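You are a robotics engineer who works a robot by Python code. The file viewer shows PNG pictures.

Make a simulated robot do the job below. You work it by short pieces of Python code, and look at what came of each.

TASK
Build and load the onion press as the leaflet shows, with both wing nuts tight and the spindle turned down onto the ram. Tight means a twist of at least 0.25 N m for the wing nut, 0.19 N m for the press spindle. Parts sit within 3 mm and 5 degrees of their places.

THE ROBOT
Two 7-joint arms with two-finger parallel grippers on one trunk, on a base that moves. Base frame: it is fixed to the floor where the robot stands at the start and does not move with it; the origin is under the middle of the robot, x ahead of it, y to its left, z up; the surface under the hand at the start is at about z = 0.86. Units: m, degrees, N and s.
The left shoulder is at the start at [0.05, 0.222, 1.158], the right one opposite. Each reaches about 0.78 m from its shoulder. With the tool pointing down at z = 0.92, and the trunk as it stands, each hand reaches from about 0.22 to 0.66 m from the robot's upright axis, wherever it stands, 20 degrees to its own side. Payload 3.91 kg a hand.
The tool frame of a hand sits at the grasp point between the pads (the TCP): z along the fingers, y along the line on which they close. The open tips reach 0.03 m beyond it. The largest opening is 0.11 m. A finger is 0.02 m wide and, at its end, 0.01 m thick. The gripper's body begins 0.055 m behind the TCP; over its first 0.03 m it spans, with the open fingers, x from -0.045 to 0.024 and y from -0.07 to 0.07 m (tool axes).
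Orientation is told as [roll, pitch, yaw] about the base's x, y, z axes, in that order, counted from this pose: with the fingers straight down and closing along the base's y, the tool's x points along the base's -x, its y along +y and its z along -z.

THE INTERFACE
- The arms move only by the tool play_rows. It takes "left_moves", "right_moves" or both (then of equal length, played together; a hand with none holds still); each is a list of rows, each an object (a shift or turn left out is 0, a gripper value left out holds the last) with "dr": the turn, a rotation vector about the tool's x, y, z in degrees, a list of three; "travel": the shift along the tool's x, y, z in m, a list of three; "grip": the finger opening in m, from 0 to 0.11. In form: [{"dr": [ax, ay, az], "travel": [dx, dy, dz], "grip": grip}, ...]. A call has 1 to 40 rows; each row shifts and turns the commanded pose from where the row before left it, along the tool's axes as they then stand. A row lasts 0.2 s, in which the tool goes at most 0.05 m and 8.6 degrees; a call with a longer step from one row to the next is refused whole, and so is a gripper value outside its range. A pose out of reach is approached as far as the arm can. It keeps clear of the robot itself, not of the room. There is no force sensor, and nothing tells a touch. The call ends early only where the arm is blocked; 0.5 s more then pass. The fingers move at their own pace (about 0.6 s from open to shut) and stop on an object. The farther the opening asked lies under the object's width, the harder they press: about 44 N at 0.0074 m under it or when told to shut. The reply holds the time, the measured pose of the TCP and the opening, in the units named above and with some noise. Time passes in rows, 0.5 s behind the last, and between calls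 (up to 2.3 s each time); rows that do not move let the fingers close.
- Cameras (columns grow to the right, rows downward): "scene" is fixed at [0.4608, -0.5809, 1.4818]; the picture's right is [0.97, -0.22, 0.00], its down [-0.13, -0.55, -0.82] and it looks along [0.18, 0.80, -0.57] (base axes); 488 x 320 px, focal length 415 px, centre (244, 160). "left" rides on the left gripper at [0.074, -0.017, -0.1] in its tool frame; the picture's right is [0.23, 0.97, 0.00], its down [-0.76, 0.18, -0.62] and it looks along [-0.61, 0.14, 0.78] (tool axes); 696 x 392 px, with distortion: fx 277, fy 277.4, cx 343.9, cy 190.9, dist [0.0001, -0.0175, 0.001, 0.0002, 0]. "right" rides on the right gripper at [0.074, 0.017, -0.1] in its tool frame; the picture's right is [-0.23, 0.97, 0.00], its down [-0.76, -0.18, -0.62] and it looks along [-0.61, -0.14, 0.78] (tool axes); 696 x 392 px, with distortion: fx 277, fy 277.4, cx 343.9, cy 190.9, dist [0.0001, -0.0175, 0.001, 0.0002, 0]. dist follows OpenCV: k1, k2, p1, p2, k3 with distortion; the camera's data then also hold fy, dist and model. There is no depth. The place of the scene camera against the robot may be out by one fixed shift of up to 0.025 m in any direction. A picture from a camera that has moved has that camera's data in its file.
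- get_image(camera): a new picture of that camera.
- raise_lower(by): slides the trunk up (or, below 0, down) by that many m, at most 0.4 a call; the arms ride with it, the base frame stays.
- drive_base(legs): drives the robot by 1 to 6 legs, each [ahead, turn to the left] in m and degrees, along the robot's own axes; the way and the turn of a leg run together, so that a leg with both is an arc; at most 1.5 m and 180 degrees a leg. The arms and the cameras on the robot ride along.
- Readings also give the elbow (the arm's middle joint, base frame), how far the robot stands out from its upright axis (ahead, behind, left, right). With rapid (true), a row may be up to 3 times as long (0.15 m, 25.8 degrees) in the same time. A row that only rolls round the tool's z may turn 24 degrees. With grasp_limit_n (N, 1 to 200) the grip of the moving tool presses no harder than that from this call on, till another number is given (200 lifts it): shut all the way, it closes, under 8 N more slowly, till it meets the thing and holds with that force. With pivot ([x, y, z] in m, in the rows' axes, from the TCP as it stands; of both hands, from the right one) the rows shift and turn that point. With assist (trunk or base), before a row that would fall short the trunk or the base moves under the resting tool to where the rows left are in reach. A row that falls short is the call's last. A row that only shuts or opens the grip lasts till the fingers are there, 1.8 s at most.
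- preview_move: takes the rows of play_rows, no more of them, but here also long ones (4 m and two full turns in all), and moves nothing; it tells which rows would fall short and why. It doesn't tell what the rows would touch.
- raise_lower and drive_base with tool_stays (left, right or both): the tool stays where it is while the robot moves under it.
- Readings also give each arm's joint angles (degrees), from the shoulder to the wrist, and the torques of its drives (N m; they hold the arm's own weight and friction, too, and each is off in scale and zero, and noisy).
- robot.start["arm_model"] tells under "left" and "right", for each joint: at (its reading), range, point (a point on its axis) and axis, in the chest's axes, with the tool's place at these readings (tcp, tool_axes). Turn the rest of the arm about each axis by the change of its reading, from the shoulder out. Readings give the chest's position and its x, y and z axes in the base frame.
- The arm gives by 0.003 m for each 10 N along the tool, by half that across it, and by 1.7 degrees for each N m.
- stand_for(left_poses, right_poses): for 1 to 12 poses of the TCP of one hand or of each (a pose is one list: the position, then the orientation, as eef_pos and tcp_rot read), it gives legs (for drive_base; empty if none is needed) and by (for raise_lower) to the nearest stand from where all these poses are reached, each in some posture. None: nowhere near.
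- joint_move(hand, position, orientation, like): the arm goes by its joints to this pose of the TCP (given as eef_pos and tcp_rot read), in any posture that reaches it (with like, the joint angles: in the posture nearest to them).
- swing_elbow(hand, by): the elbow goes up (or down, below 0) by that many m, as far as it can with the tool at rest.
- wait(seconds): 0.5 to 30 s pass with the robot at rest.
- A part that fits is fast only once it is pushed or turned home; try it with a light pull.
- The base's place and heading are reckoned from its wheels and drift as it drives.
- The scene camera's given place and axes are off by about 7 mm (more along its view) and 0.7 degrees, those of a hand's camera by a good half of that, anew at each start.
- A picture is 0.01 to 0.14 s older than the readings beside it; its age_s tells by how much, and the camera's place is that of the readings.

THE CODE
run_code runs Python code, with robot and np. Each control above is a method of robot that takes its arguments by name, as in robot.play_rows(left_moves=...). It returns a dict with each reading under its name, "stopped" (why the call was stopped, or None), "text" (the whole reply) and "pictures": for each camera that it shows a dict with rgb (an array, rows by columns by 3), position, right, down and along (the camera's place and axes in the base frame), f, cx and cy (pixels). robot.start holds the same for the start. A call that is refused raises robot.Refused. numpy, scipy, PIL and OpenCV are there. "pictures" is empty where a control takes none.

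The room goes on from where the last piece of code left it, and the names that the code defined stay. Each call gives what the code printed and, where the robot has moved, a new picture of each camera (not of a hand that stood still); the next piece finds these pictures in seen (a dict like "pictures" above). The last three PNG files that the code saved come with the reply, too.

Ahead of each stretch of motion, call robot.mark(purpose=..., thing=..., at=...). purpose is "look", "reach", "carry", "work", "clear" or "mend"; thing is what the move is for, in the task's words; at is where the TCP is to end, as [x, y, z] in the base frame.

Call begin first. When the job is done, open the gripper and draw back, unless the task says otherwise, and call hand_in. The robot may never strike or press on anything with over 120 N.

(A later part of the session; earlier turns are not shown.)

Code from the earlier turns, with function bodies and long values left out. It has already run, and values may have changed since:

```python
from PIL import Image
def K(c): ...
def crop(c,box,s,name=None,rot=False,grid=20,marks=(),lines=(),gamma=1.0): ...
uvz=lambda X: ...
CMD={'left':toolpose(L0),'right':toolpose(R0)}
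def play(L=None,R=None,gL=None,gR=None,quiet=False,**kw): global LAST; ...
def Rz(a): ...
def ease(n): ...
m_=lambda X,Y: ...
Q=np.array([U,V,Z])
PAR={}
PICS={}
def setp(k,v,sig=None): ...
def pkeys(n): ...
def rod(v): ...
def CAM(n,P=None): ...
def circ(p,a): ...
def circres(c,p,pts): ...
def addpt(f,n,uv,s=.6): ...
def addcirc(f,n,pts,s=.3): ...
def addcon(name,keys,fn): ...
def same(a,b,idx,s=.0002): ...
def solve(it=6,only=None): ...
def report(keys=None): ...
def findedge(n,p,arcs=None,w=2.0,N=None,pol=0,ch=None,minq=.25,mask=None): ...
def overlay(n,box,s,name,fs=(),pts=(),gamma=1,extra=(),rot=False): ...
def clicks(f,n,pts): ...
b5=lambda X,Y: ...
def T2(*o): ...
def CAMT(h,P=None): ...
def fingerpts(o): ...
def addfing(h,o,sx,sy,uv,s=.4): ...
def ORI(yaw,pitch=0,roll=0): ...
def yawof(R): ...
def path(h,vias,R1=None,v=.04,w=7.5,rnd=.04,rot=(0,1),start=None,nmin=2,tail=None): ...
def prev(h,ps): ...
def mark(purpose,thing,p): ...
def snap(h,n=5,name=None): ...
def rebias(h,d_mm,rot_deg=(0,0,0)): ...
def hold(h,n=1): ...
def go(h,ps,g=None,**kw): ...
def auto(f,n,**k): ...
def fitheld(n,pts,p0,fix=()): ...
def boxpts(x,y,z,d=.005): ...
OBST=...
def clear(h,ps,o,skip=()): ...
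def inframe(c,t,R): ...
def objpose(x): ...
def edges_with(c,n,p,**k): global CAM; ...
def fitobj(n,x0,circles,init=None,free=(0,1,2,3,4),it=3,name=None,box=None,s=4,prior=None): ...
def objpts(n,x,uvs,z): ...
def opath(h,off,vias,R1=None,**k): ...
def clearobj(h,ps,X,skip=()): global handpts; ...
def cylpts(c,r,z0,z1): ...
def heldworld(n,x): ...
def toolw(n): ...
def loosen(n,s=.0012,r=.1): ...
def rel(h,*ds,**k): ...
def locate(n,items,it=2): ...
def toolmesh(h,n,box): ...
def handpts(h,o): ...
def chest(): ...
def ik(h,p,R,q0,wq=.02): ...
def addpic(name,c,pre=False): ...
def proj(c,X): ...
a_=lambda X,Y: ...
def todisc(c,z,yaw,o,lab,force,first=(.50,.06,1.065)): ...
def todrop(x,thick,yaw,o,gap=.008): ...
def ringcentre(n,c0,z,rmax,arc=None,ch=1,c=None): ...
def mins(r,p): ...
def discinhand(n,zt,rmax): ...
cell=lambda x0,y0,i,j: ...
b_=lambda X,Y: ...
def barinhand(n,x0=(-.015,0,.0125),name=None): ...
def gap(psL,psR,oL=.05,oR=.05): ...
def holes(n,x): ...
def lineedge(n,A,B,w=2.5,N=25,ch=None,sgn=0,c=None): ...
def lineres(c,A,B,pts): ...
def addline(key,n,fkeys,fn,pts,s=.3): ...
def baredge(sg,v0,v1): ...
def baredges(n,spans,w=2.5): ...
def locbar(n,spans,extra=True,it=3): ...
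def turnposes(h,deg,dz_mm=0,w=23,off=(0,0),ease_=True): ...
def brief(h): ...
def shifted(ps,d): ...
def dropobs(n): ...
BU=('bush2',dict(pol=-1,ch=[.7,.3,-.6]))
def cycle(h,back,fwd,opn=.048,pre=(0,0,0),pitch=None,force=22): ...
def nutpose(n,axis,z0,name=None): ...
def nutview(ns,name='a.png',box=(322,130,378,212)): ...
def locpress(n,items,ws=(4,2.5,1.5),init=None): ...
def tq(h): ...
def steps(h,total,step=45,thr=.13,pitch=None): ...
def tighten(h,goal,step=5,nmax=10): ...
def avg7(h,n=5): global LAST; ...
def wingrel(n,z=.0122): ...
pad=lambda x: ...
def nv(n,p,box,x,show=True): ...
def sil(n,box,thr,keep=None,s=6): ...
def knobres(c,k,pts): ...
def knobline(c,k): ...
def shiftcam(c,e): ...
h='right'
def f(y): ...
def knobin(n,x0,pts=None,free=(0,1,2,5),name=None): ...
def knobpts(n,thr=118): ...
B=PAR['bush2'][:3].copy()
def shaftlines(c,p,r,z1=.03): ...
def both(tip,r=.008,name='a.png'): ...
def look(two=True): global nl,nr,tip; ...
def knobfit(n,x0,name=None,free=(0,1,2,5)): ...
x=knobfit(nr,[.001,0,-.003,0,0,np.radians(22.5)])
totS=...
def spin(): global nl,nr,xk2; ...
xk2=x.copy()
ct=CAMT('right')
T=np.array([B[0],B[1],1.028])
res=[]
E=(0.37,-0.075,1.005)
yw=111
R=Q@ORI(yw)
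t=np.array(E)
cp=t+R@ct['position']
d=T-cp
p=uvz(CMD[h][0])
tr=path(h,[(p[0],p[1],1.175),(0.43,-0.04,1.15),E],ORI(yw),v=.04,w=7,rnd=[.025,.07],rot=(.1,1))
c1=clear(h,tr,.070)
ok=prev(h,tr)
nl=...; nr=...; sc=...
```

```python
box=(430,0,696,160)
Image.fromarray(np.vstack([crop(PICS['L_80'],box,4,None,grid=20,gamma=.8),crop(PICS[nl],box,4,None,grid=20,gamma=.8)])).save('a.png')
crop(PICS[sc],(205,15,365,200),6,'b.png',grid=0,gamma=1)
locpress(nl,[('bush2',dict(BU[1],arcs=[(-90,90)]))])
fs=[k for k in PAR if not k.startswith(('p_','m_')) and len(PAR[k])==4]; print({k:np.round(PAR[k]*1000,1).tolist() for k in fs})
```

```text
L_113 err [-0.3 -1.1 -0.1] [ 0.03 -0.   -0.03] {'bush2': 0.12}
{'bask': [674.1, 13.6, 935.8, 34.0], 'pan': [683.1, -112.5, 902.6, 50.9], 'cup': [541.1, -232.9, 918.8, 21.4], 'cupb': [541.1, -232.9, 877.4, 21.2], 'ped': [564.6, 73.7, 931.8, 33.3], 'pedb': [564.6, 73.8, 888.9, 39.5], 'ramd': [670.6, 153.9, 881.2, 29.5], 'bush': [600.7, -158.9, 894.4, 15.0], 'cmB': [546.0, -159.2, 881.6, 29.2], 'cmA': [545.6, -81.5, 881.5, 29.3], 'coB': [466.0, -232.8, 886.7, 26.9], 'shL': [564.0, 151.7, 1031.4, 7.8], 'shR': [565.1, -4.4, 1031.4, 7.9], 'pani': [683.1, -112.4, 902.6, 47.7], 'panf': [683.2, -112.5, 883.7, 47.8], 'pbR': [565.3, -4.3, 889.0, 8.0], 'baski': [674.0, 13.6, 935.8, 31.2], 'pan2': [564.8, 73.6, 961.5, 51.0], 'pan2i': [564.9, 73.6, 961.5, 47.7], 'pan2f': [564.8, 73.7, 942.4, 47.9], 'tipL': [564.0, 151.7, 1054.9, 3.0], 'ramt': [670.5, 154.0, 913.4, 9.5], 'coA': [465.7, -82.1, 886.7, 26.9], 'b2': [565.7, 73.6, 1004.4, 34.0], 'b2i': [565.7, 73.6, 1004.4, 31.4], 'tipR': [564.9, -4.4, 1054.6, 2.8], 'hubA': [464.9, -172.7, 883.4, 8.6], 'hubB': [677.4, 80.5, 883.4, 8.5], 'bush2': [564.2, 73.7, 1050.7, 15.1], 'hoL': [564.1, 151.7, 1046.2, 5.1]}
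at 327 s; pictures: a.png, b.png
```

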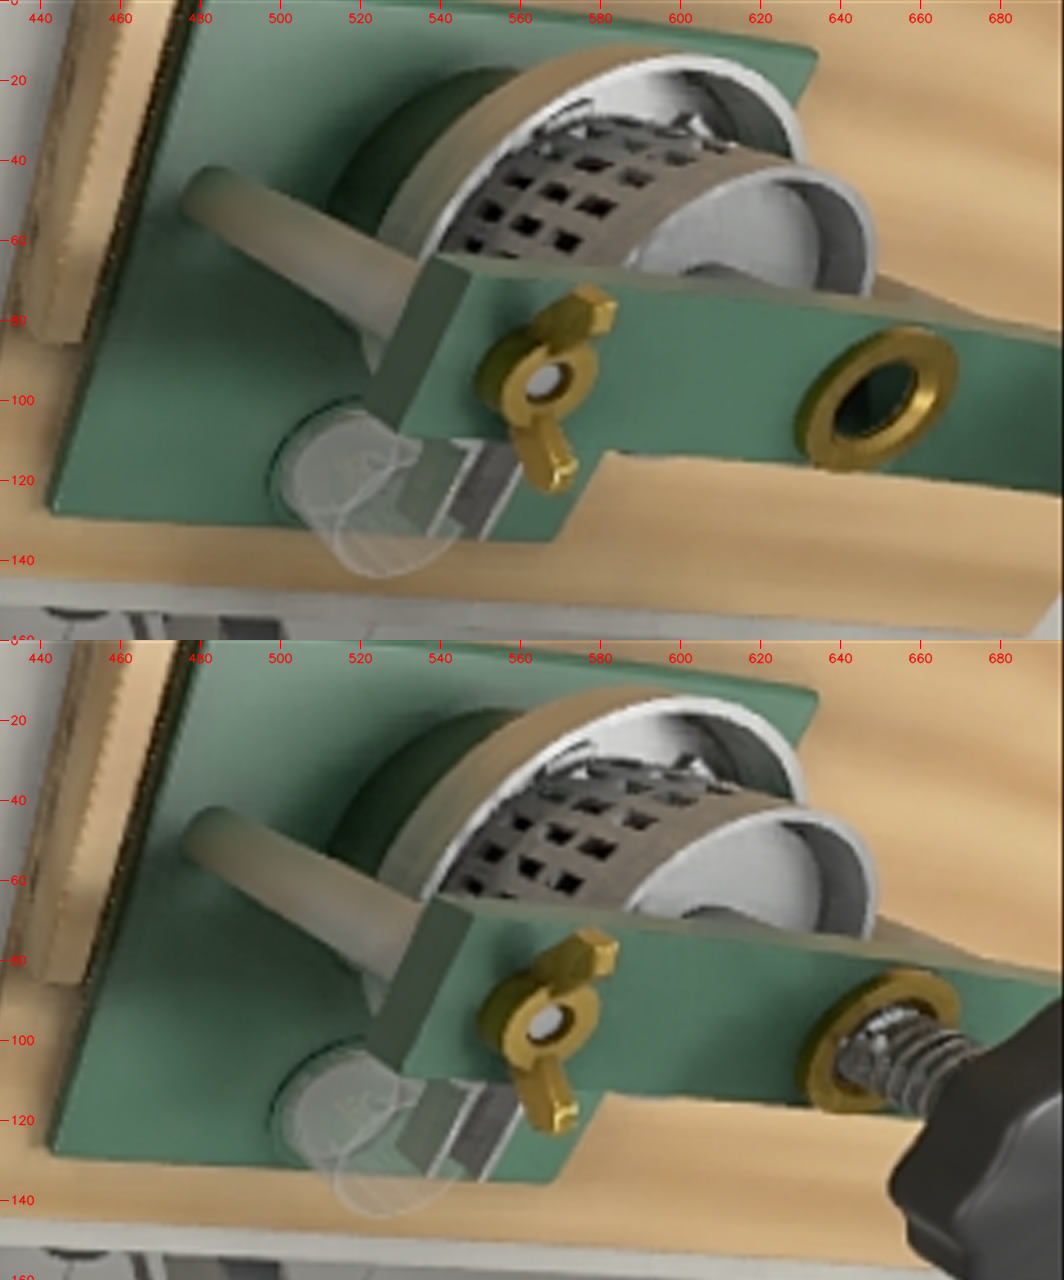

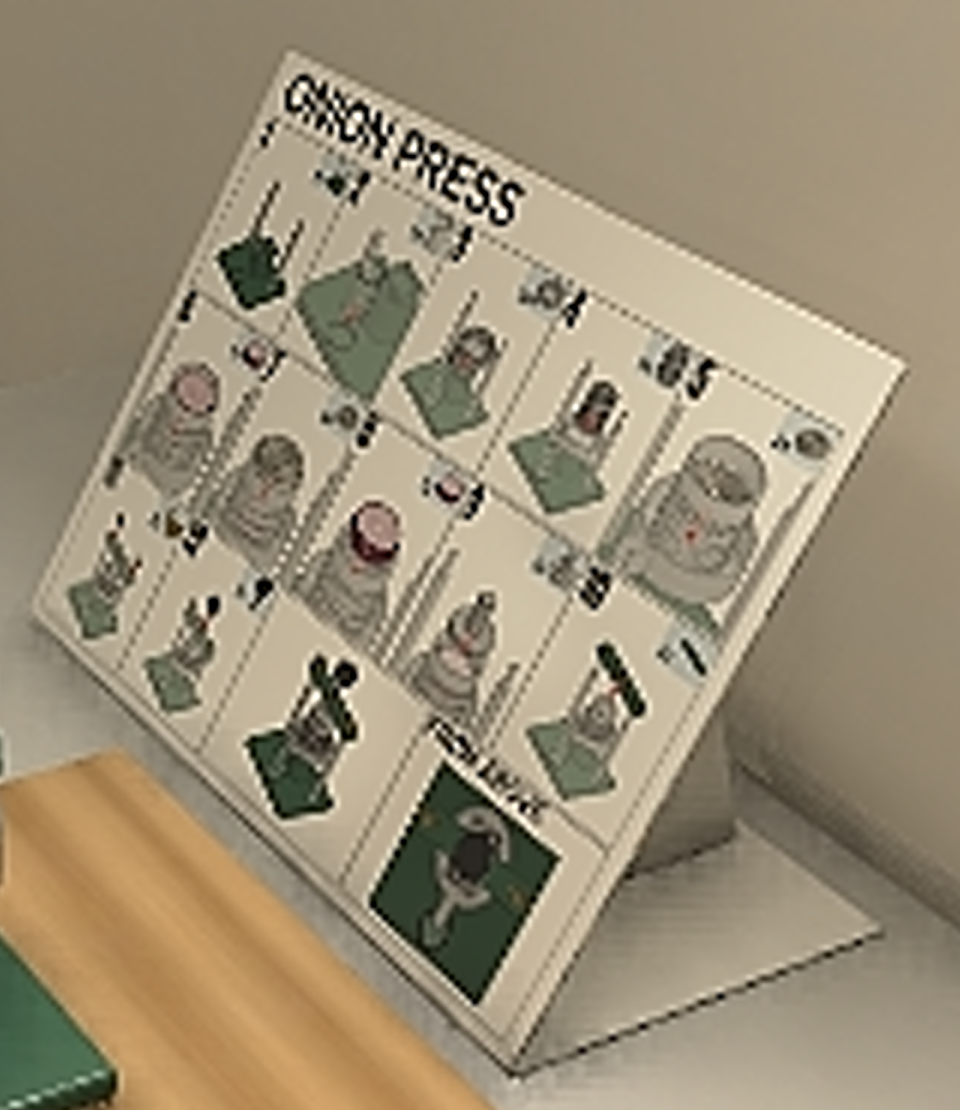

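Request:
hand_in()

```text
Handed in.
```

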